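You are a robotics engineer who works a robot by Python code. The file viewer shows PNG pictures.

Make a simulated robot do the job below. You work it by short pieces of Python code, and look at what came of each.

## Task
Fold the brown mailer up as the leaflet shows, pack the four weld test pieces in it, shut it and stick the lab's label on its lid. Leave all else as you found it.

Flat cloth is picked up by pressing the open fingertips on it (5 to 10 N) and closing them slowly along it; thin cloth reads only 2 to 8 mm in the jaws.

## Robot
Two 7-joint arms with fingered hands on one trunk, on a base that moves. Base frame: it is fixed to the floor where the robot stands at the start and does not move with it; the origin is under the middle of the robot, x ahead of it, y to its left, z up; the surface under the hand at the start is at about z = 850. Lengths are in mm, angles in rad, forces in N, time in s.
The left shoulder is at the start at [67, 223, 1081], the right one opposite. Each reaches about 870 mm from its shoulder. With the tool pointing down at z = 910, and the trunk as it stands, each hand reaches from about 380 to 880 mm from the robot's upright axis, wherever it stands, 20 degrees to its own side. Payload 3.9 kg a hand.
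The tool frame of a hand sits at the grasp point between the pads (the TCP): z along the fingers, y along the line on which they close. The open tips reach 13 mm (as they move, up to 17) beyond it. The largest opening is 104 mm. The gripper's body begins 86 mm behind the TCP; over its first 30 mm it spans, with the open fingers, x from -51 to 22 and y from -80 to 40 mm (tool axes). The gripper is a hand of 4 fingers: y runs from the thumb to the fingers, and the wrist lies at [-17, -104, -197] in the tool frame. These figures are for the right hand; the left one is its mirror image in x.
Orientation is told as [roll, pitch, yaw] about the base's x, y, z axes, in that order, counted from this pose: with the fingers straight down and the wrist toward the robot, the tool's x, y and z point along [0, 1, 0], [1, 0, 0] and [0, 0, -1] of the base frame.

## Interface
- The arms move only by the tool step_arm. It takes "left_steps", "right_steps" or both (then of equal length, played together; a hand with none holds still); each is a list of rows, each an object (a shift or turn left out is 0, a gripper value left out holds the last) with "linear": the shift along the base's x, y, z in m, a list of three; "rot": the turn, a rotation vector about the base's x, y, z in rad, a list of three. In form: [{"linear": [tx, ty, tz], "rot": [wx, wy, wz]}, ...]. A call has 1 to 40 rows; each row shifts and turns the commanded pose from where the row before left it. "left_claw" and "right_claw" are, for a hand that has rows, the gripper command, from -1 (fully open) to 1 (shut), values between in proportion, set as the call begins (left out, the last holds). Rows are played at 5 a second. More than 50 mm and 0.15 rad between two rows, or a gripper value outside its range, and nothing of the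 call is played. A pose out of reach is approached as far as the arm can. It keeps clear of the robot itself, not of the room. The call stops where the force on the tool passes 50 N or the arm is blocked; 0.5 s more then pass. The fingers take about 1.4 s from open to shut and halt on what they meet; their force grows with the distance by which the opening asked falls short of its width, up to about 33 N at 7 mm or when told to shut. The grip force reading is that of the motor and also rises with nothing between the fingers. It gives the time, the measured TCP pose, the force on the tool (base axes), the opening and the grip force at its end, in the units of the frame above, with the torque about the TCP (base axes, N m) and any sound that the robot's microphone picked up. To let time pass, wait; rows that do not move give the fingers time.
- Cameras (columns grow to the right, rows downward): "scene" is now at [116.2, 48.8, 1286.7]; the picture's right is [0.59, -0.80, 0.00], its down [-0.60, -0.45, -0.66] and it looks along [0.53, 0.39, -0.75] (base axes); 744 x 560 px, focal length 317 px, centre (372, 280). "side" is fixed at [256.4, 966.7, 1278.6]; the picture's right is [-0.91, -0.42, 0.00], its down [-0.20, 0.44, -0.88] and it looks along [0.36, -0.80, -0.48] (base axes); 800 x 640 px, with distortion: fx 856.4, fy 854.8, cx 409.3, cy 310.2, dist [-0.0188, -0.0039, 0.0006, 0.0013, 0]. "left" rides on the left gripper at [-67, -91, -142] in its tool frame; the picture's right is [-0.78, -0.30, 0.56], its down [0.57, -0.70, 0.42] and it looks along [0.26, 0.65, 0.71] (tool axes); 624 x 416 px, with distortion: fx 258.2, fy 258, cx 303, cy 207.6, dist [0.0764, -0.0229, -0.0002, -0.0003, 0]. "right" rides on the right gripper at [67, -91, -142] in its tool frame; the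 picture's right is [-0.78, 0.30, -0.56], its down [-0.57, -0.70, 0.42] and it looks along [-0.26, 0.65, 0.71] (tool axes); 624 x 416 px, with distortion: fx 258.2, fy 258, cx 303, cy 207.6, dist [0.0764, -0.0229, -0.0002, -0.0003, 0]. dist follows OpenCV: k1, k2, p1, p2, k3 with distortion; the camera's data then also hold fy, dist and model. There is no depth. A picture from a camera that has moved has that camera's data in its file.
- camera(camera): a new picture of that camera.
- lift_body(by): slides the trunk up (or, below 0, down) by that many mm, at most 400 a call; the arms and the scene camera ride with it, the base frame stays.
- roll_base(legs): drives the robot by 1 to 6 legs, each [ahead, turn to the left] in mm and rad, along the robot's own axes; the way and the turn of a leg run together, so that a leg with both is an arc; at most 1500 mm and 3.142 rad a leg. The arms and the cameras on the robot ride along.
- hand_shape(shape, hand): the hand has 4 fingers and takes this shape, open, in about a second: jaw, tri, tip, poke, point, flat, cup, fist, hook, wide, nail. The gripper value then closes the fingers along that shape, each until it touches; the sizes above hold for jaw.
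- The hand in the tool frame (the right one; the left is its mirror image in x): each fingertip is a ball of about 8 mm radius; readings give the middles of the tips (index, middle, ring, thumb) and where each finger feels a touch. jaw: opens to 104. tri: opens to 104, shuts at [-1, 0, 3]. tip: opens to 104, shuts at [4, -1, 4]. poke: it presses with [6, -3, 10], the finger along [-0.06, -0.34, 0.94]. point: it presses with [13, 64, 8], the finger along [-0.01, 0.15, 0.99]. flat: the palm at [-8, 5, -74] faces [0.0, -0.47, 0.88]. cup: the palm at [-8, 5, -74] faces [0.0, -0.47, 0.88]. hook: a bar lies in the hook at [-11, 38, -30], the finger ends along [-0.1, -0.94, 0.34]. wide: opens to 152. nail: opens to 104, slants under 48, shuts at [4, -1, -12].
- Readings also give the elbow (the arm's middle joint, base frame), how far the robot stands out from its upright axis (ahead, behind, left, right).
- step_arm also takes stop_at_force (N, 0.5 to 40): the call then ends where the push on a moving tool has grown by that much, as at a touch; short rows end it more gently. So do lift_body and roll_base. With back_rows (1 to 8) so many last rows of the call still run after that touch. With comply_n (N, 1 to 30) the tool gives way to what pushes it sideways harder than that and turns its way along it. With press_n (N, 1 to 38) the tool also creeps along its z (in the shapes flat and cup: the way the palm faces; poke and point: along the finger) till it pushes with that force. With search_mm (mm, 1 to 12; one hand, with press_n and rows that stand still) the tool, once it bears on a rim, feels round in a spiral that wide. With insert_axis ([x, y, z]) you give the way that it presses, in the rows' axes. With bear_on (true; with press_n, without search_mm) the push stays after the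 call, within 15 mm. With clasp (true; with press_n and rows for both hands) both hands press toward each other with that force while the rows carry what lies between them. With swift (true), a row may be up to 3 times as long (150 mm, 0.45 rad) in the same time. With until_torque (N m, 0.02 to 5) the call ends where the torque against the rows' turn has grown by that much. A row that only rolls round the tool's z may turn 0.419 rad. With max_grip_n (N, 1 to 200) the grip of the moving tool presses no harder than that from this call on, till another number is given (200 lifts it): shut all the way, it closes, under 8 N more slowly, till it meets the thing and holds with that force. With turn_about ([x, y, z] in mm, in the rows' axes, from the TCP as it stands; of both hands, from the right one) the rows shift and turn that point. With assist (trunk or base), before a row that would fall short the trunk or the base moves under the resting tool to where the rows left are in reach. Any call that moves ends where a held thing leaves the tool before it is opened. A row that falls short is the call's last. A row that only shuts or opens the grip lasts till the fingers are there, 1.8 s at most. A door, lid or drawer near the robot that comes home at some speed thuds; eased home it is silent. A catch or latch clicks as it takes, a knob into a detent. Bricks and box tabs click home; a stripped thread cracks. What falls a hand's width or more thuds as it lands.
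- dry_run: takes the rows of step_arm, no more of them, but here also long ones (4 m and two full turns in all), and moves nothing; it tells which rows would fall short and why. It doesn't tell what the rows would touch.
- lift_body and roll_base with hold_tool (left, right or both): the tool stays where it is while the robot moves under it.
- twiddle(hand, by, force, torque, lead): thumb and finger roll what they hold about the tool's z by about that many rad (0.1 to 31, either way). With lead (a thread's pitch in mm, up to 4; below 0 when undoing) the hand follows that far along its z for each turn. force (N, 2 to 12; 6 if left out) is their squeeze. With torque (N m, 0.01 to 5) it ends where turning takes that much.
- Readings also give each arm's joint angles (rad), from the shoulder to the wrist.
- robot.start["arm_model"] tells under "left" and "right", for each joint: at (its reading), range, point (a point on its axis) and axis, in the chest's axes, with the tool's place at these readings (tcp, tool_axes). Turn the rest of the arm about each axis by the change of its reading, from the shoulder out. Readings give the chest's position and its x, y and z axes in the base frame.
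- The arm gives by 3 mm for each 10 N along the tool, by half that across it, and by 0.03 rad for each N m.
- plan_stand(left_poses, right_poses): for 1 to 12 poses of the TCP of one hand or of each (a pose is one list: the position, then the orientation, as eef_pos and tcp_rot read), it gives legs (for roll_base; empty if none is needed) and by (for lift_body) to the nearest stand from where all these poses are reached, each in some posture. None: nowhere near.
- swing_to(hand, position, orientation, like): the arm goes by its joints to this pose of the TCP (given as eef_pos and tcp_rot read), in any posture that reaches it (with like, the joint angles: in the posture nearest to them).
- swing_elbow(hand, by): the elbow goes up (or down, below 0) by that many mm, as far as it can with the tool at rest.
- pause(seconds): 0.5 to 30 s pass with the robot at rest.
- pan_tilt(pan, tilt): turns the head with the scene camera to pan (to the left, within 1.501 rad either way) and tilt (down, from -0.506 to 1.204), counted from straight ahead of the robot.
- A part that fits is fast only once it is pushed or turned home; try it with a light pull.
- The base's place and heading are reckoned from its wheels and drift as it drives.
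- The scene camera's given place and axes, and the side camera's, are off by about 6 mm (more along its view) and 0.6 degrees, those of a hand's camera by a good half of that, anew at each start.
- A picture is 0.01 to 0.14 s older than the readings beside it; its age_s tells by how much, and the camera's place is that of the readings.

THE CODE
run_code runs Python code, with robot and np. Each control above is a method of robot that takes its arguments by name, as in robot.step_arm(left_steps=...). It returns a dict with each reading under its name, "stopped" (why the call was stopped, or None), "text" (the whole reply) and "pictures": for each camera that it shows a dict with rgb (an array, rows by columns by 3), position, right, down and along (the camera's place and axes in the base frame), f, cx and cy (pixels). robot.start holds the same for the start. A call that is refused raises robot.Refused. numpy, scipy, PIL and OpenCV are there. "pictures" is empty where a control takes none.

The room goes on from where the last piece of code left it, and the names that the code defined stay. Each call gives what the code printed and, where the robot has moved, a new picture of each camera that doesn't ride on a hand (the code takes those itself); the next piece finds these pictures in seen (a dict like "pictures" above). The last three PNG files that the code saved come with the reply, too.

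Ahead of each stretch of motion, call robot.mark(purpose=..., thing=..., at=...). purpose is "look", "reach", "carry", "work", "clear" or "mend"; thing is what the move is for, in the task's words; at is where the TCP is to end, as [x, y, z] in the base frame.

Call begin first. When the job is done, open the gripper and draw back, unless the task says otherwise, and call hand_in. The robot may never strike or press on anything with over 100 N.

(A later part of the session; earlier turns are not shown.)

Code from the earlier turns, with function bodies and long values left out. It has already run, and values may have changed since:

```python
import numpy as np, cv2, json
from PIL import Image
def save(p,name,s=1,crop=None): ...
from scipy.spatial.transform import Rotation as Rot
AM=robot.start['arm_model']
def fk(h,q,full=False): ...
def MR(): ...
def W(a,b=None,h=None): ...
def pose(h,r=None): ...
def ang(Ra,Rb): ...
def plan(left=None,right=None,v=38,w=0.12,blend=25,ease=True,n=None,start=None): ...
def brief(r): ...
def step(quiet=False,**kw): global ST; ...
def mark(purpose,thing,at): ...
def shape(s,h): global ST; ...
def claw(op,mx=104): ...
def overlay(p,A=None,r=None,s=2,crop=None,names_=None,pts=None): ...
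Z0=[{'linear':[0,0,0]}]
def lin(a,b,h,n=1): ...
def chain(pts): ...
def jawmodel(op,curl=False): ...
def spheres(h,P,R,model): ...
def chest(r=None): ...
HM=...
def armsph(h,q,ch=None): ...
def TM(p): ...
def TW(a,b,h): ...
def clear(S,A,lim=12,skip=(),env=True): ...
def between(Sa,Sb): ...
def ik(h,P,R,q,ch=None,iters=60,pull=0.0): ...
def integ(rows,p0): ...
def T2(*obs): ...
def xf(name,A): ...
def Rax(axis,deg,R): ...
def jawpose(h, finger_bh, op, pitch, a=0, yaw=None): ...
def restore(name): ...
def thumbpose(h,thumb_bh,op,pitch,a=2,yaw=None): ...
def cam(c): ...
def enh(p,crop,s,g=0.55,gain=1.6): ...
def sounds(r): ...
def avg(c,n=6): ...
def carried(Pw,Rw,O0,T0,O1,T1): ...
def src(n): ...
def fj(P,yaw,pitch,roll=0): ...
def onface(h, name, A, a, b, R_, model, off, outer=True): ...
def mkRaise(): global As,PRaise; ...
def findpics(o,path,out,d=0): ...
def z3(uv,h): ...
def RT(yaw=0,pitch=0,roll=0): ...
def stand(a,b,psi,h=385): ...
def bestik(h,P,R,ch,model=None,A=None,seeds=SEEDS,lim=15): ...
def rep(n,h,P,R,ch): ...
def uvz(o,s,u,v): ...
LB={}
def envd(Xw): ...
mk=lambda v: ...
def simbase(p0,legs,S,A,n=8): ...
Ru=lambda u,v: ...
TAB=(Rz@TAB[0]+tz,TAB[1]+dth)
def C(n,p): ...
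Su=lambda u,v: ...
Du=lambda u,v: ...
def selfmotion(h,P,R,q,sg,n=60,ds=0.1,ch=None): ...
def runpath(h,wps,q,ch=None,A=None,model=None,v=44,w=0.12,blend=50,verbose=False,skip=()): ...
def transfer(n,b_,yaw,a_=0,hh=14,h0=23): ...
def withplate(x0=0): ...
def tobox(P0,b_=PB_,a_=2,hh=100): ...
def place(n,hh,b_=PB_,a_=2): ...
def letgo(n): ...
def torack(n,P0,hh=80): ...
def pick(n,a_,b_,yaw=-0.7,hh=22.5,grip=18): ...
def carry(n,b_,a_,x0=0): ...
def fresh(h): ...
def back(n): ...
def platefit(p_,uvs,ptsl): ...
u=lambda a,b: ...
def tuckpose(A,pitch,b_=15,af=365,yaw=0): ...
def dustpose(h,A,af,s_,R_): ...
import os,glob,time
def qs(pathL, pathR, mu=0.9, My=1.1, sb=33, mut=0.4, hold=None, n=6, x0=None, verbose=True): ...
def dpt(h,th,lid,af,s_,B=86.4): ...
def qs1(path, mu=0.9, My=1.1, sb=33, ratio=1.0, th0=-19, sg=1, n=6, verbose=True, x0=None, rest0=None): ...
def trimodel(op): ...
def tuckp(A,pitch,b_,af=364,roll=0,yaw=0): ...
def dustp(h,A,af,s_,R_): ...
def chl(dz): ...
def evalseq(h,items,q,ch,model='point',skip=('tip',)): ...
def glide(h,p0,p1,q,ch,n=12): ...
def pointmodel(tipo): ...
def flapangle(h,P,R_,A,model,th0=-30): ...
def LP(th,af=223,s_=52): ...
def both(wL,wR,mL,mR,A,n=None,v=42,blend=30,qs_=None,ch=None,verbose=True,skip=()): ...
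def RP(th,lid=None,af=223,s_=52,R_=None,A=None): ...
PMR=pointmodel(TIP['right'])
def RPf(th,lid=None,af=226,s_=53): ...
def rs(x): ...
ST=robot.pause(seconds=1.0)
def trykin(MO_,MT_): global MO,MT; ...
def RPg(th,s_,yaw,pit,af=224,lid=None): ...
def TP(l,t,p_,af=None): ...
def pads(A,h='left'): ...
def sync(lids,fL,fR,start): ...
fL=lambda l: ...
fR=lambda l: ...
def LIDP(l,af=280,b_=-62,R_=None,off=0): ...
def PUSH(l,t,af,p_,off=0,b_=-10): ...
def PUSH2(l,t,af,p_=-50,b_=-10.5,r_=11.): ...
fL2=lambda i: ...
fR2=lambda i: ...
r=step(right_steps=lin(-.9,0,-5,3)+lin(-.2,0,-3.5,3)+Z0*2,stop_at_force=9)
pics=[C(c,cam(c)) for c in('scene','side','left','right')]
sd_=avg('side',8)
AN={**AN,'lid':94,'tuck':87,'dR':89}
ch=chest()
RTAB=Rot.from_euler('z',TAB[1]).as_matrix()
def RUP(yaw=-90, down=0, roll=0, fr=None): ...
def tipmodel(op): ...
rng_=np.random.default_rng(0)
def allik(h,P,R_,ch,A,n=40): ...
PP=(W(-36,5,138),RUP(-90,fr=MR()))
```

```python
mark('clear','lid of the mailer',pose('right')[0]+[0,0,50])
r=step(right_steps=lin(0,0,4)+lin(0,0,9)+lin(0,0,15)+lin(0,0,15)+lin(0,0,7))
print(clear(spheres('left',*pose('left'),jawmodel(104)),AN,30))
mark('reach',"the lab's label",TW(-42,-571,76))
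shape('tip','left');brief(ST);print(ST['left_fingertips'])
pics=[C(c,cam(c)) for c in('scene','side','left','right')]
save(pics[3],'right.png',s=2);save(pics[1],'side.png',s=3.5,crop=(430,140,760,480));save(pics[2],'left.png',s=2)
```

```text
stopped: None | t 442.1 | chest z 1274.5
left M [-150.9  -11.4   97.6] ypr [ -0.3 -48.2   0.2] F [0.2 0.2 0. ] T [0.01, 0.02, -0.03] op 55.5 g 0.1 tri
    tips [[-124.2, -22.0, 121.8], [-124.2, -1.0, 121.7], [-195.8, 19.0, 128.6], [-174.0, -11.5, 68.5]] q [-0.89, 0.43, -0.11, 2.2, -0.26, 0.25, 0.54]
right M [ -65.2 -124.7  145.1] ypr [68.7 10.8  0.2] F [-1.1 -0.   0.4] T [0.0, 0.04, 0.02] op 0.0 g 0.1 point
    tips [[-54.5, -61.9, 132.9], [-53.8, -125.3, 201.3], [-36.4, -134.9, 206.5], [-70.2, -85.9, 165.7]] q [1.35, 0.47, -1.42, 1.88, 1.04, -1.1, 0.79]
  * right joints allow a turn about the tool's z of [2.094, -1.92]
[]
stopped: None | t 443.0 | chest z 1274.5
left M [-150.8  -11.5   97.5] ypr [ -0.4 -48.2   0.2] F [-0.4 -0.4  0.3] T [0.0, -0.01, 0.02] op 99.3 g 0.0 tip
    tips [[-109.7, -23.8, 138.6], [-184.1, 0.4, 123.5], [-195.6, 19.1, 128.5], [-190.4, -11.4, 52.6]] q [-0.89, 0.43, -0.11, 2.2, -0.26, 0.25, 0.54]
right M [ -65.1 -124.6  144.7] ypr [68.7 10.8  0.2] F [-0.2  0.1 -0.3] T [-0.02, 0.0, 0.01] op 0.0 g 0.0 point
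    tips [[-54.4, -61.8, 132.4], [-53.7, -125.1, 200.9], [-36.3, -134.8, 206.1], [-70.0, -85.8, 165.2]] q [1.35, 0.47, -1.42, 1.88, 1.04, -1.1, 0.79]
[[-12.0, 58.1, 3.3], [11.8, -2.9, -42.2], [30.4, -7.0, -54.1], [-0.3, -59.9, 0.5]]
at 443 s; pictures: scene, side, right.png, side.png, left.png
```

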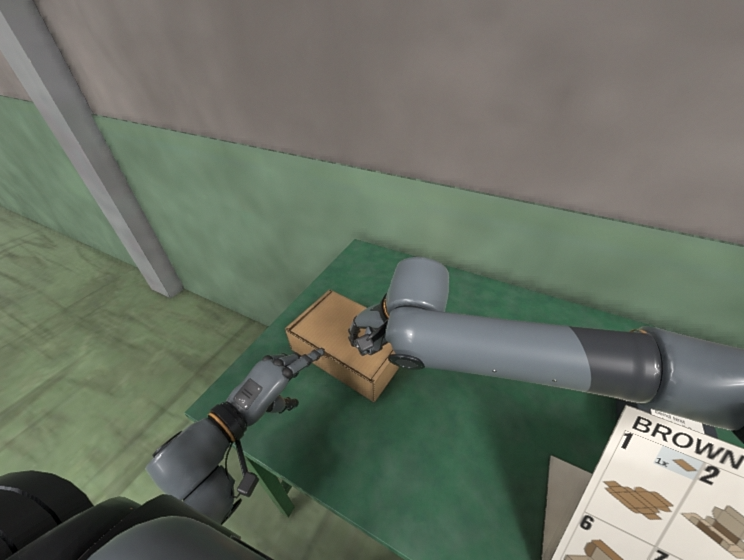

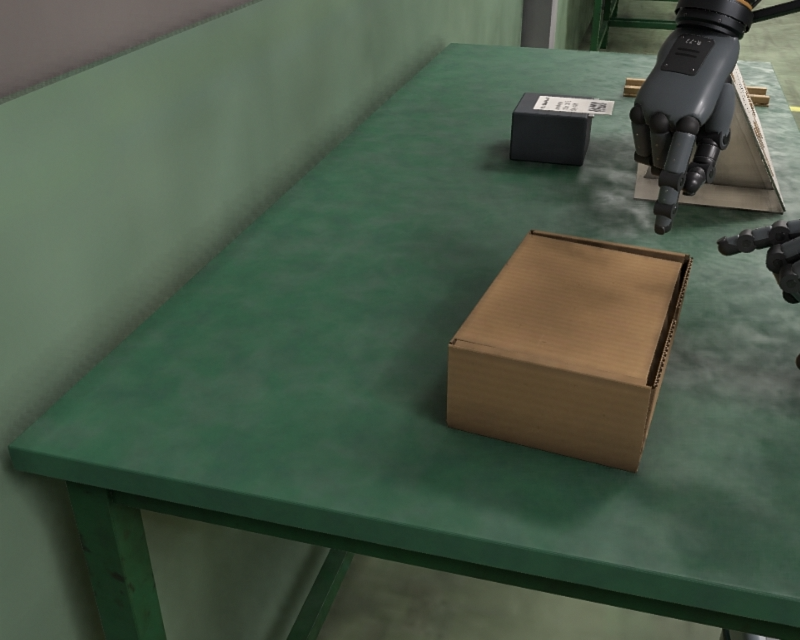

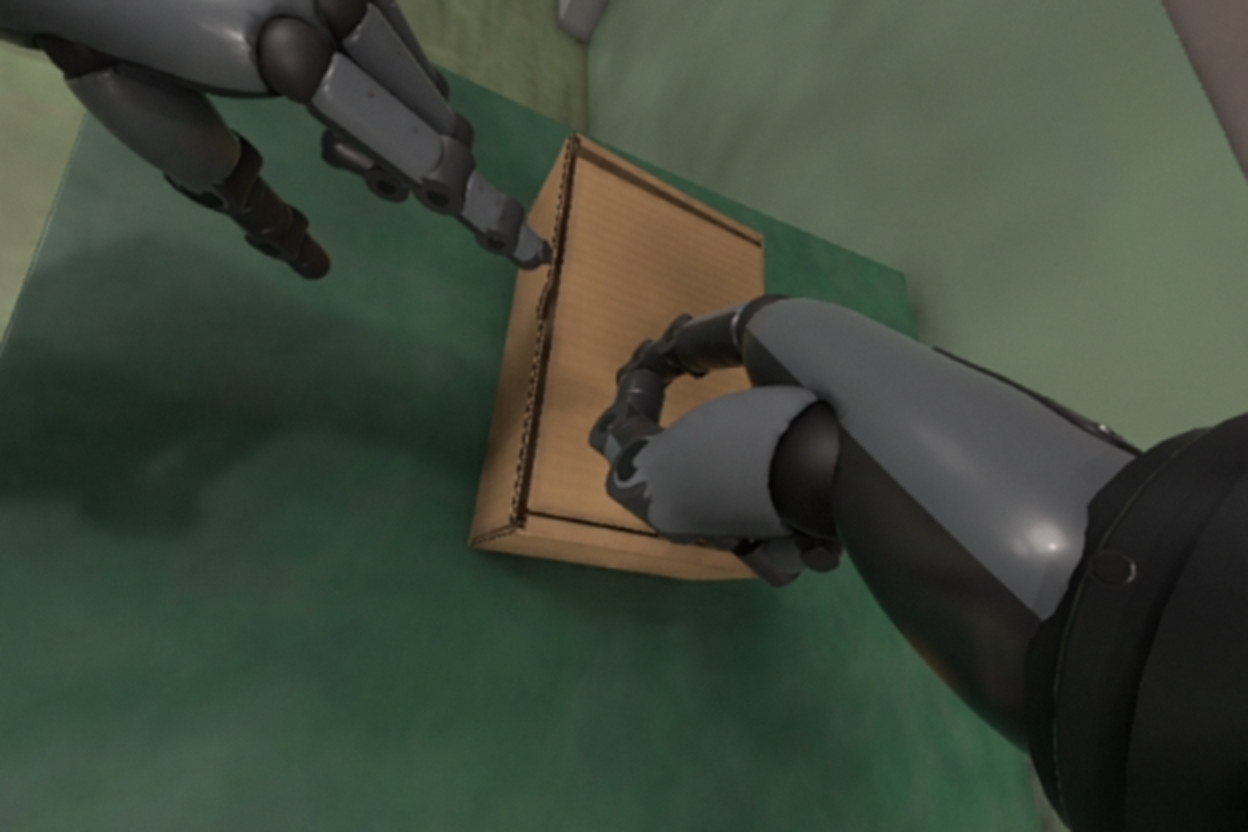

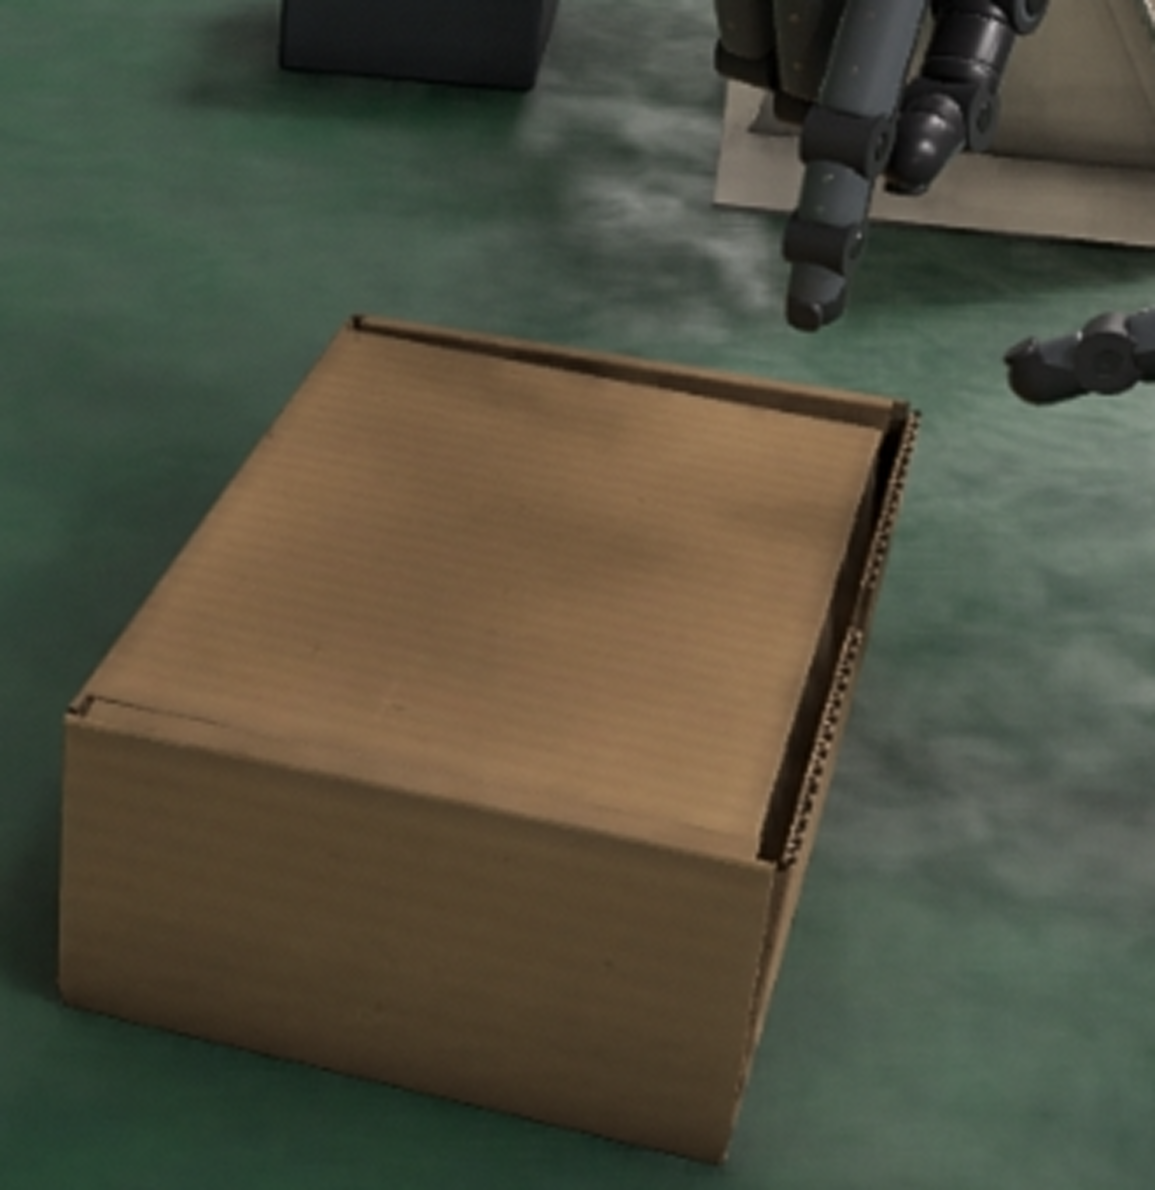

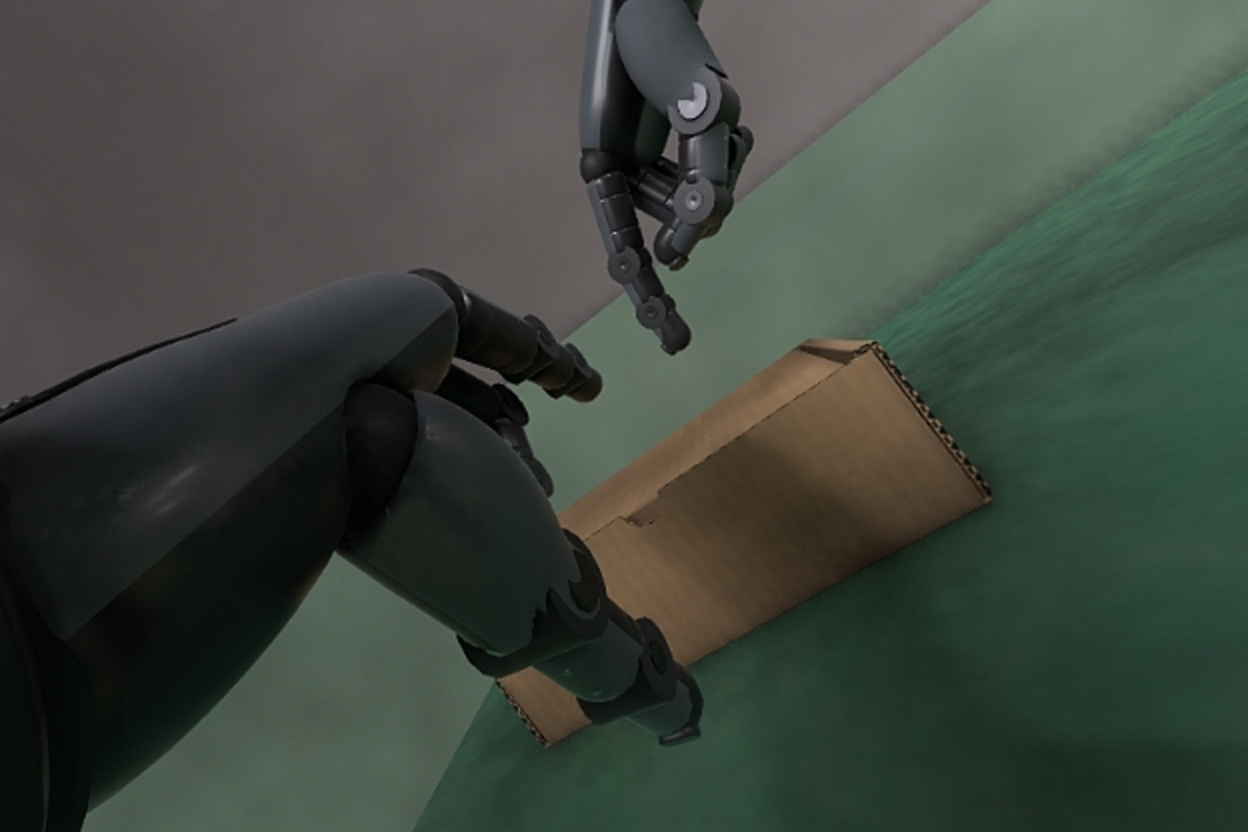

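```python
AN={**AN,'lid':94.5,'B':87,'tuck':87}
ch=chest();qR=np.array(ST['right_joint angles']);qL=np.array(ST['left_joint angles'])
def tipmodel(op):
    d=jawmodel(op);d['ring']=HM['point']['ring']
    d['middle']=chain([((-11,31,-82),11),((-12,36,-35),11.5),((-12,12,-27),10),((-12,-3,-42),8)]);return d
TM30=tipmodel(30)
PRE=(TW(-43,-490,78),RUP(-94));PK=(TW(-42,-571,76),RUP(-94))
Rmid=RUP(-48,12,75)
print(np.round(RTAB.T@Rmid,2),np.degrees(ang(pose('left')[1],Rmid)),np.degrees(ang(Rmid,PRE[1])),np.degrees(ang(pose('left')[1],PRE[1])))
wL=[pose('left'),(TW(-185,-150,170),Rmid),(TW(-55,-390,100),RUP(-88,3,10)),PRE]
print(runpath('left',wL,qL,ch,AN,tipmodel(60),verbose=True))
wL2=[pose('left'),(TW(-185,-150,170),Rot.from_rotvec(Rot.from_matrix(PRE[1]@pose('left')[1].T).as_rotvec()*.45).as_matrix()@pose('left')[1]),(TW(-55,-390,100),Rot.from_rotvec(Rot.from_matrix(PRE[1]@pose('left')[1].T).as_rotvec()*.9).as_matrix()@pose('left')[1]),PRE]
print(np.round(RTAB.T@wL2[1][1],2))
print(runpath('left',wL2,qL,ch,AN,tipmodel(60),verbose=True))
```

```text
[[-0.3  0.7  0.7]
 [-0.   0.7 -0.7]
 [-0.9 -0.2 -0.2]] 95.15378297570422 82.62009672408068 151.94352202326914
0 [-203.   38.  100.] [-0.89, 0.43, -0.12, 2.22, -0.25, 0.23, 0.57] 0 [('index', 'F', 55), ('index', 'lid', 64)]
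2 [-200.   12.  110.] [-0.9, 0.41, -0.18, 2.3, -0.19, 0.12, 0.67] 1 [('index', 'F', 59), ('index', 'lid', 67)]
4 [-198.  -16.  120.] [-0.9, 0.37, -0.25, 2.37, -0.13, -0.0, 0.77] 0 [('index', 'F', 64), ('index', 'lid', 71)]
6 [-195.  -43.  130.] [-0.91, 0.31, -0.32, 2.43, -0.07, -0.12, 0.86] 0 [('index', 'F', 68), ('thumb', 'F', 73)]
8 [-192.  -71.  141.] [-0.91, 0.23, -0.39, 2.48, -0.03, -0.23, 0.94] 0 [('index', 'oR', 71), ('index', 'sR', 72)]
10 [-190.  -99.  151.] [-0.91, 0.2, -0.48, 2.48, -0.17, -0.28, 1.24] 0 [('ring', 'F', 72), ('ring', 'oR', 73)]
12 [-187. -127.  162.] [-0.91, 0.13, -0.57, 2.49, -0.21, -0.35, 1.41] 0 [('ring', 'oR', 68), ('ring', 'F', 70)]
14 [-178. -160.  165.] [-0.89, 0.03, -0.66, 2.48, -0.19, -0.48, 1.49] 0 [('ring', 'oR', 71), ('middle', 'oR', 73)]
16 [-155. -205.  154.] [-0.7, -0.05, -0.68, 2.44, -0.12, -0.82, 1.56] 0 [('palm', 'oR', 77), ('ring', 'oR', 78)]
18 [-130. -251.  141.] [-0.5, -0.16, -0.64, 2.32, -0.02, -1.1, 1.62] 0 [('palm', 'oR', 91), ('palm', 'sR', 91)]
20 [-105. -297.  127.] [-0.3, -0.28, -0.55, 2.15, 0.11, -1.31, 1.69] 0 []
22 [ -80. -343.  114.] [-0.08, -0.34, -0.44, 1.93, 0.28, -1.43, 1.79] 0 [('thumb', 'leaflet', 62), ('index', 'leaflet', 86)]
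24 [ -58. -394.  100.] [0.15, -0.38, -0.32, 1.66, 0.47, -1.48, 1.87] 0 [('thumb', 'leaflet', 45), ('middle', 'leaflet', 55)]
26 [ -45. -471.   82.] [0.41, -0.38, -0.32, 1.3, 0.64, -1.38, 1.96] 0 [('ring', 'leaflet', 17), ('palm', 'leaflet', 35)]
(array([ 0.5, -0.4, -0.3,  1.2,  0.7, -1.3,  2. ]), 0.7769372793211279, np.float64(0.020875176450158184), (17, ('ring', 'leaflet'), 26), 28, np.float64(0.18692502267312783))
[[-0.5  0.9  0.1]
 [ 0.7  0.4 -0.6]
 [-0.5 -0.2 -0.8]]
0 [-203.   36.  101.] [-0.9, 0.43, -0.13, 2.25, -0.26, 0.18, 0.57] 1 [('index', 'F', 54), ('index', 'lid', 63)]
2 [-199.    0.  114.] [-0.89, 0.47, -0.22, 2.4, -0.26, -0.14, 0.68] 0 [('index', 'F', 56), ('index', 'lid', 63)]
4 [-196.  -38.  128.] [-0.77, 0.8, -0.34, 2.48, -0.54, -0.48, 1.35] 0 [('index', 'F', 60), ('index', 'oR', 64)]
6 [-192.  -76.  143.] [-0.83, 1.97, -0.07, 2.48, -0.7, -0.63, 2.81] 57 [('index', 'oR', 63), ('index', 'sR', 64)]
8 [-188. -115.  157.] [-0.83, 1.97, 0.04, 2.48, -0.43, -0.44, 2.81] 90 [('index', 'oR', 78), ('index', 'sR', 78)]
10 [-180. -155.  165.] [-0.83, 2.49, 0.43, 2.48, 0.42, -0.45, 2.81] 70 [('ring', 'oR', 86), ('ring', 'sR', 88)]
12 [-157. -201.  155.] [-0.83, 2.56, 0.58, 2.5, 0.77, -0.42, 2.81] 63 [('ring', 'oR', 90), ('ring', 'sR', 90)]
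14 [-132. -249.  141.] [-0.83, 2.56, 0.61, 2.48, 0.99, -0.29, 2.81] 88 []
16 [-106. -296.  127.] [-0.83, 2.56, 0.65, 2.47, 1.22, -0.2, 2.81] 142 [('thumb', 'leaflet', 99)]
18 [ -80. -343.  114.] [-0.83, 2.56, 0.71, 2.48, 1.45, -0.14, 2.81] 213 [('thumb', 'leaflet', 58), ('index', 'leaflet', 86)]
20 [ -58. -395.   99.] [-0.83, 2.56, 0.77, 2.5, 1.7, -0.09, 2.81] 287 [('thumb', 'leaflet', 42), ('index', 'leaflet', 59)]
22 [ -45. -471.   82.] [-0.83, 2.56, 0.87, 2.51, 1.95, -0.07, 2.81] 370 [('ring', 'leaflet', 19), ('middle', 'leaflet', 37)]
(array([-0.8,  2.6,  0.9,  2.5,  2. , -0.1,  2.8]), 390.21003553649354, np.float64(0.0), (19, ('ring', 'leaflet'), 22), 24, np.float64(0.790144214166703))
at 443 s; pictures: none, as the robot has not moved
```

```python
ch=chest()
def fkw(h,q,ch=None):
    c,Rc_=ch or chest();p,R_=fk(h,q);return Rc_@p+c,Rc_@R_
def jpath(h,q0,q1,model,A,other=None,n=12):
    for f in np.linspace(0,1,n+1):
        q=np.array(q0)*(1-f)+np.array(q1)*f;P,R_=fkw(h,q);S={**spheres(h,P,R_,model),**armsph(h,q)}
        print(round(f,2),TM(P).round(),'elb',TM(S['upper'][-1,:3]).round(),clear(S,A,70)[:2],between(S,other) if other else '')
qA,e=ik('left',*PRE,[1.2,-.02,-1.8,.9,-.3,.5,-1.6],iters=100);print(qA.round(2),e)
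q=qA
for P_ in(PK,(TW(-30,-571,160),RUP(-94))):
    q=glide('left',PRE,P_,qA,ch);print(q.round(2),clear({**spheres('left',*P_,TM30),**armsph('left',q)},AN,45))
jpath('left',qL,qA,tipmodel(60),AN)
for mid in((TW(-150,-40,215),RUP(-30,25,-125)),):
    wL=[pose('left'),mid,(TW(-80,-250,170),RUP(-65,15,-60)),(TW(-48,-410,100),RUP(-90,3,-8)),PRE]
    print(runpath('left',wL,qL,ch,AN,tipmodel(60),verbose=True))
```

```text
[ 1.2  0.2 -1.8  1.  -0.3  0.5 -1.7] 0.06258630826704935
[ 1.2 -0.1 -1.8  0.6 -0.3  0.6 -1.7] [('index', 'disp', 4), ('middle', 'disp', 18), ('ring', 'leaflet', 20), ('thumb', 'disp', 20), ('palm', 'leaflet', 23), ('middle', 'table', 28), ('index', 'table', 30), ('palm', 'disp', 31), ('wrist', 'leaflet', 32), ('palm', 'table', 33), ('ring', 'disp', 35), ('ring', 'table', 36), ('middle', 'leaflet', 37)]
[ 1.4  0.1 -1.8  0.9 -0.3  0.6 -1.5] [('index', 'disp', 39), ('middle', 'disp', 39), ('ring', 'leaflet', 44)]
0.0 [-204.   45.   98.] elb [-743.   31.  247.] [('index', 'F', 55), ('thumb', 'table', 59)] 
0.08 [-159.  -13.   86.] elb [-703.   37.  211.] [('index', 'F', 26), ('index', 'lid', 30)] 
0.17 [-118.  -81.   85.] elb [-657.   41.  182.] [('thumb', 'F', -9), ('thumb', 'iR', -7)] 
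0.25 [ -87. -155.   92.] elb [-608.   42.  161.] [('thumb', 'oR', 31), ('thumb', 'sR', 31)] 
0.33 [ -67. -231.  103.] elb [-556.   42.  149.] [('cam', 'table', 20), ('fore', 'table', 39)] 
0.42 [ -60. -304.  115.] elb [-504.   39.  146.] [('cam', 'table', 14), ('fore', 'table', 40)] 
0.5 [ -63. -370.  124.] elb [-452.   34.  151.] [('cam', 'table', 13), ('index', 'leaflet', 17)] 
0.58 [ -73. -426.  127.] elb [-403.   27.  164.] [('middle', 'leaflet', -12), ('ring', 'leaflet', -12)] 
0.67 [ -85. -468.  122.] elb [-357.   18.  185.] [('palm', 'leaflet', -12), ('middle', 'leaflet', -12)] 
0.75 [ -93. -495.  110.] elb [-316.    6.  212.] [('palm', 'leaflet', -13), ('middle', 'leaflet', -12)] 
0.83 [ -91. -507.   95.] elb [-280.   -6.  245.] [('palm', 'leaflet', -13), ('middle', 'leaflet', -12)] 
0.92 [ -75. -504.   82.] elb [-251.  -21.  284.] [('palm', 'leaflet', -12), ('ring', 'leaflet', -12)] 
1.0 [ -43. -490.   78.] elb [-228.  -36.  326.] [('ring', 'leaflet', 19), ('index', 'table', 24)] 
0 [-201.   41.  103.] [-0.88, 0.46, -0.11, 2.2, -0.27, 0.28, 0.53] 0 [('index', 'F', 57), ('index', 'lid', 66)]
2 [-192.   26.  123.] [-0.83, 0.57, -0.1, 2.18, -0.3, 0.39, 0.5] 0 [('thumb', 'F', 69), ('index', 'F', 71)]
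4 [-181.   10.  146.] [-0.77, 0.69, -0.08, 2.16, -0.34, 0.5, 0.48] 0 [('thumb', 'F', 61), ('thumb', 'lid', 71)]
6 [-171.   -6.  168.] [-0.69, 0.81, -0.07, 2.14, -0.39, 0.6, 0.46] 0 [('thumb', 'F', 64), ('thumb', 'lid', 73)]
8 [-161.  -23.  191.] [-0.6, 0.93, -0.07, 2.11, -0.43, 0.69, 0.45] 0 [('thumb', 'F', 80), ('thumb', 'lid', 86)]
10 [-151.  -41.  209.] [-0.47, 1.04, -0.1, 2.08, -0.48, 0.77, 0.43] 0 []
12 [-140.  -71.  208.] [-0.3, 1.06, -0.21, 2.02, -0.55, 0.85, 0.33] 1 []
14 [-128. -106.  201.] [-0.11, 1.04, -0.34, 1.94, -0.65, 0.92, 0.24] 0 [('cam', 'F', 95)]
16 [-117. -140.  194.] [0.07, 1.01, -0.46, 1.87, -0.75, 0.99, 0.15] 0 [('cam', 'F', 68), ('cam', 'lid', 75)]
18 [-105. -174.  186.] [0.25, 0.96, -0.58, 1.79, -0.87, 1.05, 0.07] 0 [('cam', 'F', 68), ('cam', 'lid', 70)]
20 [ -94. -208.  179.] [0.41, 0.9, -0.68, 1.71, -0.98, 1.11, -0.0] 0 [('cam', 'lid', 81), ('cam', 'tuck', 93)]
22 [ -83. -243.  171.] [0.57, 0.82, -0.77, 1.62, -1.1, 1.17, -0.09] 0 [('cam', 'lid', 95), ('cam', 'sR', 95)]
24 [ -75. -277.  158.] [0.63, 0.73, -0.83, 1.55, -1.19, 1.16, -0.26] 0 [('cam', 'oR', 93), ('cam', 'sR', 93)]
26 [ -67. -313.  143.] [0.67, 0.63, -0.87, 1.47, -1.28, 1.13, -0.47] 0 [('fore', 'oR', 94), ('fore', 'sR', 95)]
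28 [ -60. -348.  127.] [0.71, 0.54, -0.91, 1.38, -1.35, 1.09, -0.68] 0 [('index', 'leaflet', 71), ('fore', 'oR', 82)]
30 [ -53. -383.  112.] [0.75, 0.44, -0.94, 1.27, -1.42, 1.04, -0.9] 0 [('index', 'leaflet', 53), ('ring', 'leaflet', 61)]
32 [ -47. -436.   93.] [0.79, 0.28, -0.97, 1.09, -1.46, 0.96, -1.15] 0 [('ring', 'leaflet', 22), ('middle', 'leaflet', 34)]
34 [ -43. -490.   78.] [0.83, 0.09, -0.97, 0.87, -1.45, 0.89, -1.35] 0 [('ring', 'leaflet', 19), ('palm', 'leaflet', 26)]
(array([ 0.8,  0.1, -1. ,  0.9, -1.4,  0.9, -1.4]), 0.7288860904225367, np.float64(0.2731700016470715), (17, ('ring', 'leaflet'), 33), 35, np.float64(0.1363151621591664))
at 443 s; pictures: none, as the robot has not moved
```

```python
wL=[pose('left'),(TW(-140,-70,195),RUP(-35,25,-115)),(TW(-78,-260,160),RUP(-68,14,-55)),(TW(-47,-410,98),RUP(-91,3,-7)),PRE]
pl=plan(left=wL[1:],v=44,w=.135,blend=50)['left_steps'];print(len(pl));tl=integ(pl,wL[0]);q=qL;SL=[]
for P_ in tl+[PK,(TW(-30,-571,170),RUP(-94))]:
    q,e=ik('left',*P_,q);SL.append({**spheres('left',*P_,tipmodel(50)),**armsph('left',q)})
print(q.round(2),runpath('left',wL,qL,ch,AN,tipmodel(60),w=.135))
SLall={'L':np.vstack([v for S in SL[3::2]+SL[-2:] for v in S.values()])}
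P0=pose('right');res=[]
for a in(-200,-120,-40):
  for b in(-300,-400,-500,-600):
    for h_ in(360,430,500):
      for yw,pi in((60,-5),(40,-15),(20,-30),(55,-30)):
        P_=(TW(a,b,h_),RT(yw,pi));q=glide('right',P0,P_,qR,ch,n=6);q,e=ik('right',*P_,q)
        if e>2: continue
        rg=np.array(AM['right']['range']);mg=np.minimum(q-rg[:,0],rg[:,1]-q).min()
        S={**spheres('right',*P_,PMR),**armsph('right',q)};d=between(S,SLall)[0];cl=clear(S,None,99)
        if mg>.25 and d>55 and (not cl or cl[0][2]>50): res.append((round(np.linalg.norm(P_[0]-P0[0])+200*ang(P_[1],P0[1])),a,b,h_,yw,pi,round(mg,2),d,q.round(1).tolist()))
for x in sorted(res)[:10]: print(x)
```

```text
32
[ 1.1 -0.1 -0.9  0.7 -1.5  0.9 -1.2] (array([ 0.8,  0.1, -1. ,  0.9, -1.5,  0.9, -1.4]), 0.8137276085645531, np.float64(0.27577011662863515), (17, ('ring', 'leaflet'), 30), 32, np.float64(0.13074510375880044))
(378, -40, -300, 360, 60, -5, np.float64(0.32), 84, [1.3, 1.3, -0.9, 2.2, 1.7, -1.0, 0.2])
(428, -40, -300, 430, 60, -5, np.float64(0.42), 147, [1.4, 1.3, -0.8, 2.1, 1.8, -1.1, 0.2])
(474, -120, -300, 500, 60, -5, np.float64(0.3), 200, [1.5, 1.4, -0.6, 2.2, 2.0, -1.3, 0.4])
(484, -40, -300, 500, 60, -5, np.float64(0.56), 214, [1.5, 1.2, -0.8, 2.0, 1.9, -1.3, 0.2])
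(495, -40, -400, 430, 60, -5, np.float64(0.42), 112, [1.3, 1.6, -0.8, 2.1, 2.1, -1.1, -0.1])
(534, -120, -400, 500, 60, -5, np.float64(0.32), 189, [1.3, 1.8, -0.6, 2.2, 2.3, -1.2, 0.0])
(537, -40, -500, 360, 60, -5, np.float64(0.43), 60, [1.2, 1.9, -0.9, 2.1, 2.3, -1.0, -0.5])
(543, -40, -400, 500, 60, -5, np.float64(0.57), 180, [1.4, 1.5, -0.7, 1.9, 2.1, -1.3, -0.0])
(544, -40, -300, 500, 40, -15, np.float64(0.3), 212, [1.5, 1.4, -0.8, 2.2, 1.5, -1.1, 0.7])
(564, -120, -500, 430, 60, -5, np.float64(0.26), 133, [1.7, 2.1, -1.2, 2.2, 2.4, -1.1, -0.4])
at 443 s; pictures: none, as the robot has not moved
```

```python
PARK=(TW(-40,-285,390),RT(60,-5))
wR=[pose('right'),(TW(-95,-130,320),RT(60,3)),PARK]
pr=plan(right=wR[1:],v=44,blend=60)['right_steps'];print(len(pr))
PRE=(TW(-43,-484,80),RUP(-94));wL[-1]=PRE
pl=Z0*1+plan(left=wL[1:],v=44,w=.135,blend=50)['left_steps'];pr=pr+Z0*(len(pl)-len(pr))
def rowscheck(pl,pr,mL,mR,A,every=2,start=None):
    st=start or {'left':pose('left'),'right':pose('right')}
    tl=integ(pl,st['left']);tr=integ(pr,st['right']);ql,qr=np.array(ST['left_joint angles']),np.array(ST['right_joint angles']);o=[]
    for i,(a,b) in enumerate(zip(tl,tr)):
        ql,e1=ik('left',*a,ql);qr,e2=ik('right',*b,qr)
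        Sl={**spheres('left',*a,mL),**armsph('left',ql)};Sr={**spheres('right',*b,mR),**armsph('right',qr)}
        if i%every==0 or i==len(tl)-1: print(i,round(e1),round(e2),between(Sl,Sr),clear(Sl,A,50)[:1],clear(Sr,A,60)[:1])
    return ql,qr
print(rowscheck(pl,pr,tipmodel(60),PMR,AN,3));print(len(pl),robot.dry_run(left_steps=pl,right_steps=pr)['text'][:300])
```

```text
10
0 0 1 (75, 'index', 'tip') [] []
3 0 0 (144, 'index', 'tip') [] []
6 0 0 (226, 'index', 'tip') [('thumb', 'F', 48)] []
9 0 1 (276, 'ring', 'tip') [] []
12 0 1 (236, 'ring', 'tip') [] []
15 0 1 (216, 'ring', 'tip') [] []
18 0 1 (203, 'ring', 'tip') [] []
21 0 1 (170, 'wrist', 'tip') [] []
24 0 1 (129, 'wrist', 'tip') [] []
27 0 1 (119, 'wrist', 'tip') [] []
30 0 1 (138, 'wrist', 'tip') [('ring', 'leaflet', 27)] []
32 0 1 (168, 'wrist', 'tip') [('ring', 'leaflet', 19)] []
(array([ 0.8,  0.1, -1. ,  0.9, -1.5,  0.9, -1.3]), array([ 1.3,  1.3, -0.8,  2.1,  1.7, -1.1,  0.3]))
33 every row is in reach
left fingertips at the last pose, as now bent (base frame): [[509.0, -189.0, 873.0], [481.0, -147.0, 934.0], [461.0, -138.0, 938.0], [498.0, -189.0, 991.0]]
right fingertips at the last pose, as now bent (base frame): [[467.0, 72.0, 1246.0], [466.0, -7.0, 1296.0], [483.0, -16.0
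at 443 s; pictures: scene, side
```

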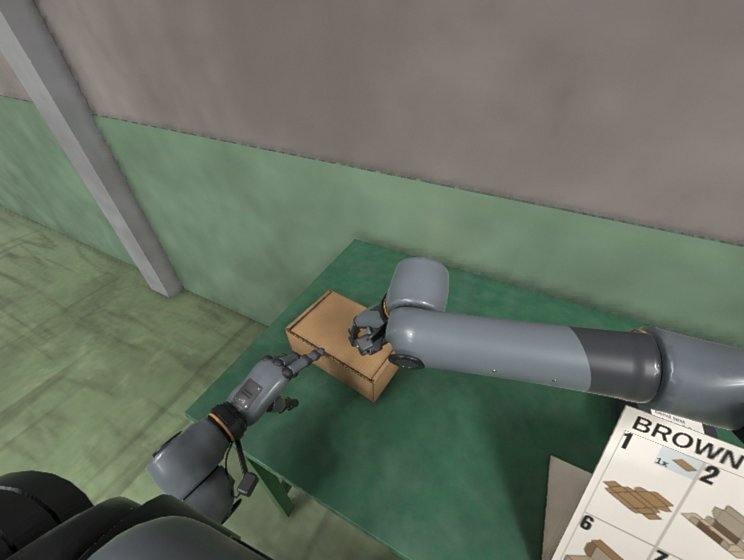

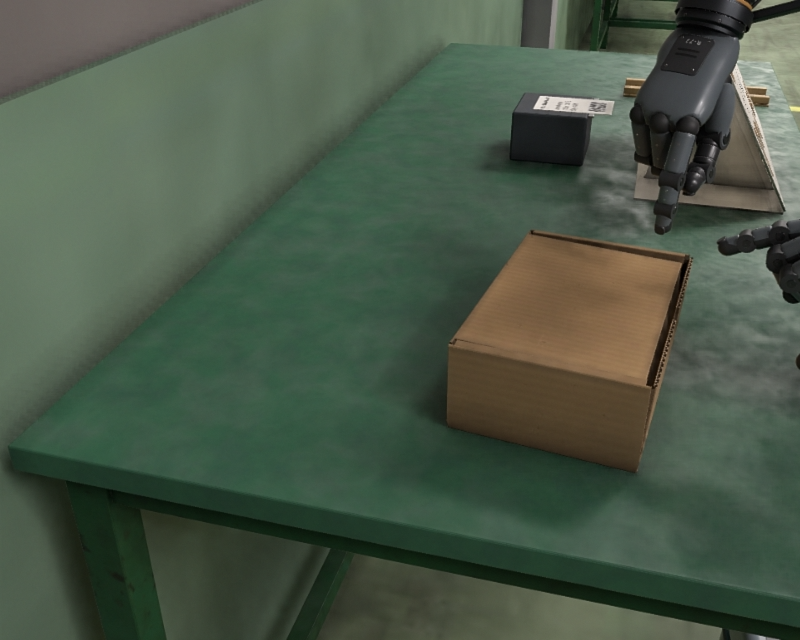

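```python
PRE=(TW(-40,-478,80),RUP(-94));wL[-1]=PRE;wL[-2]=(TW(-42,-400,98),RUP(-91,3,-7))
pl=Z0*1+plan(left=wL[1:],v=44,w=.135,blend=50)['left_steps'];pr=plan(right=wR[1:],v=44,blend=60)['right_steps'];pr=pr+Z0*(len(pl)-len(pr))
assert 'every row' in robot.dry_run(left_steps=pl,right_steps=pr)['text']
mark('reach',"the lab's label",TW(-42,-571,76))
r=step(left_steps=pl,right_steps=pr,left_claw=claw(32))
print(TM(pose('left')[0]).round(1),TM(ST['left_elbow']).round(),ST['left_fingertips'])
time.sleep(.5)
pl_=avg('left',4);sd_=avg('side',4)
LBP=[LB[k] if np.linalg.norm(LB[k])>800 else TW(*LB[k]) for k in LB]
save(overlay(pl_,None,None,s=2.2,pts=LBP),'left.png');save(overlay(sd_,None,None,s=4,crop=(470,20,800,260),pts=LBP),'side.png')
```

```text
stopped: None | t 450.5 | chest z 1269.3
left M [  81.3 -508.7   80.1] ypr [143.9  89.8  50.2] F [-0.7  0.7  1.1] T [-0.01, 0.01, -0.02] op 32.3 g 0.0 tip
    tips [[89.9, -512.7, 56.7], [67.0, -463.9, 82.8], [47.6, -456.7, 87.4], [81.6, -511.7, 105.4]] q [0.83, 0.13, -0.97, 0.91, -1.45, 0.91, -1.33]
right M [  54.6 -316.8  389.9] ypr [67.7 -5.1 -0. ] F [-0.3 -0.5 -0.7] T [0.0, 0.03, 0.01] op 0.0 g 0.1 point
    tips [[66.7, -253.2, 395.2], [59.9, -331.7, 445.0], [76.6, -342.9, 449.4], [47.6, -284.2, 419.0]] q [1.29, 1.25, -0.8, 2.15, 1.67, -1.12, 0.27]
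  * left joints allow a turn about the tool's z of [0.873, -0.524]
  * right joints allow a turn about the tool's z of [3.316, -2.967]
[ -40.5 -479.6   80.1] [-281.  -44.  233.] [[-8.4, 23.4, 4.5], [11.4, -2.5, -45.7], [30.4, -7.0, -54.1], [0.0, -25.3, 2.9]]
at 451 s; pictures: scene, side, left.png, side.png
```

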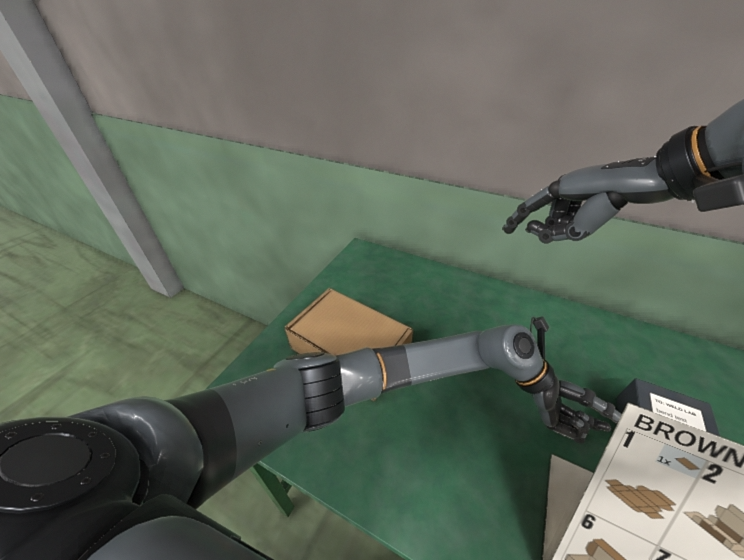

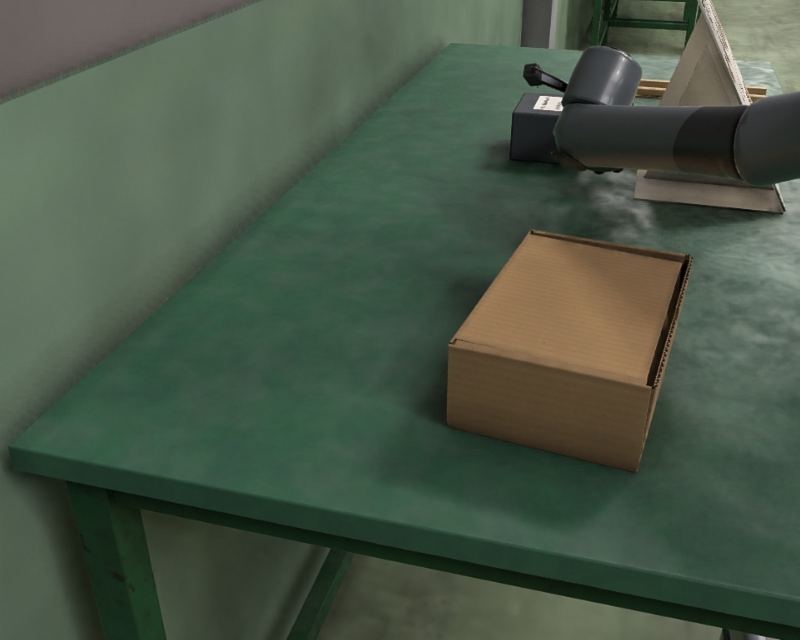

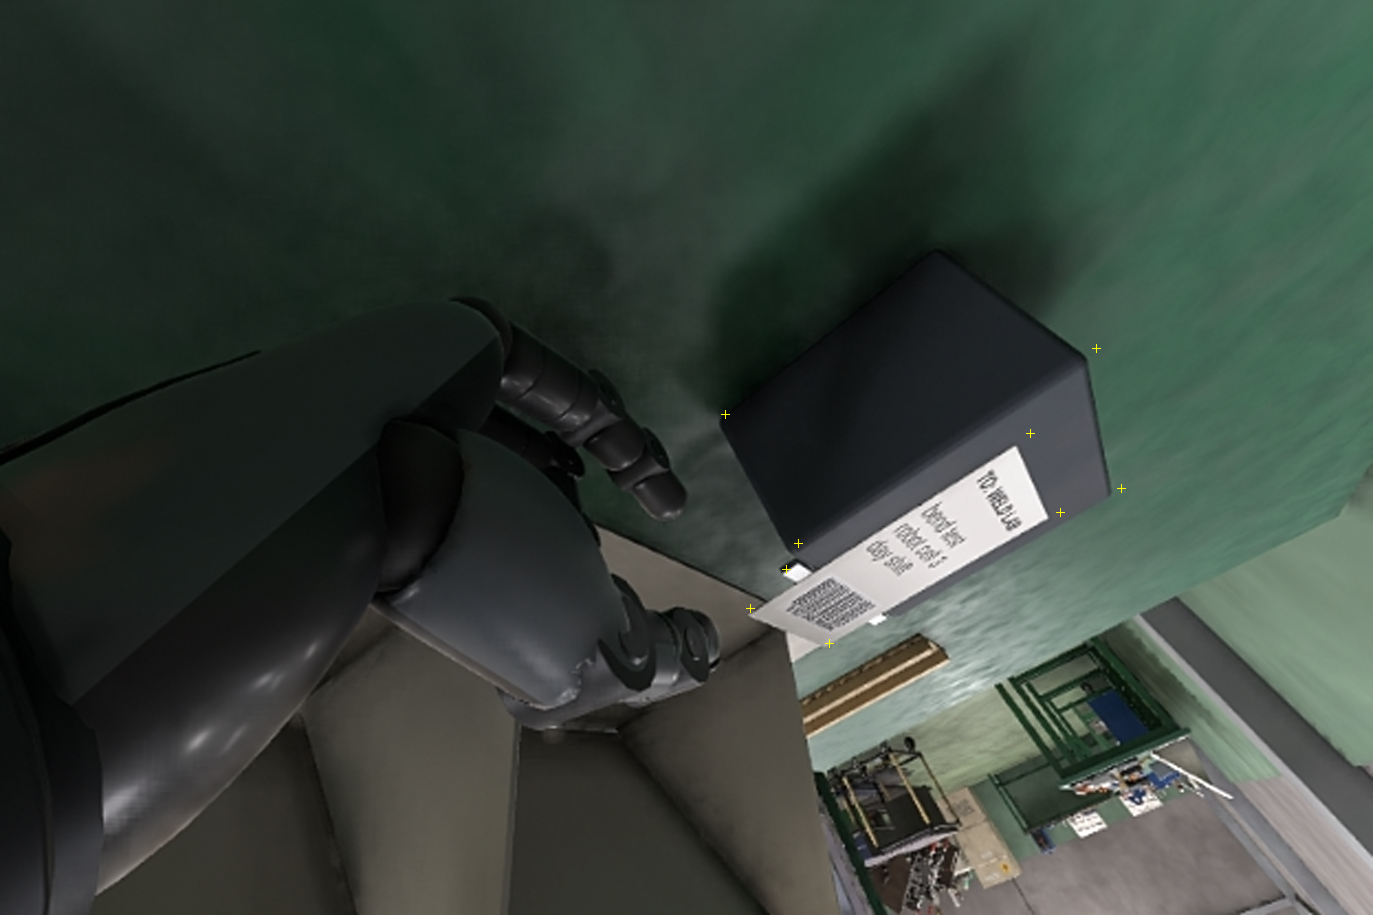

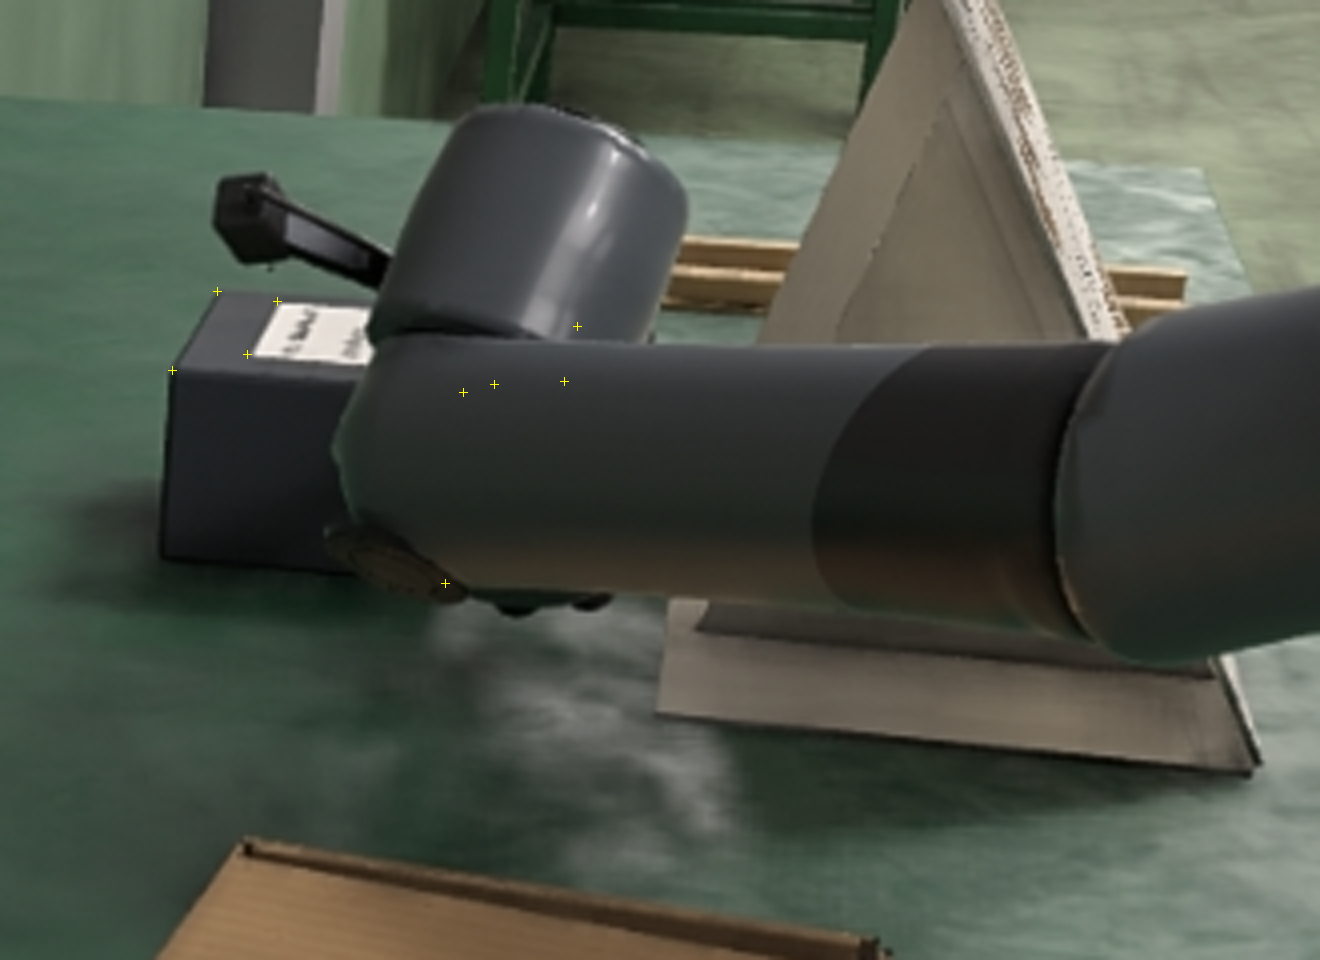

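```python
pl_=avg('left',8);print(TM(pl_['position']).round(1),TM(fresh('left')).round(1))
save(enh(pl_,(325,235,425,305),12,g=.7,gain=1.15),'a.png');save(enh(pl_,(415,100,525,250),8,g=.6,gain=1.15),'b.png')
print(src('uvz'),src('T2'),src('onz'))
```

```text
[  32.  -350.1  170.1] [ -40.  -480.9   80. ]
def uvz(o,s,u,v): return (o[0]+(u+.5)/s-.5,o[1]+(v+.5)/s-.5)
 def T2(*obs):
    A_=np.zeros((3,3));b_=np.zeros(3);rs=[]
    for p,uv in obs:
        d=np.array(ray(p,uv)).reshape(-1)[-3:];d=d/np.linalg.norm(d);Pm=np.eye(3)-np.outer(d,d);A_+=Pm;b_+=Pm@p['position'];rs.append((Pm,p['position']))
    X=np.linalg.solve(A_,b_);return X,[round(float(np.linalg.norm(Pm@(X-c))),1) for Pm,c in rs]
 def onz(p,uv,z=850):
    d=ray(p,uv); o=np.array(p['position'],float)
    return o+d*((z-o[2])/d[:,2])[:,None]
at 451 s; pictures: a.png, b.png
```

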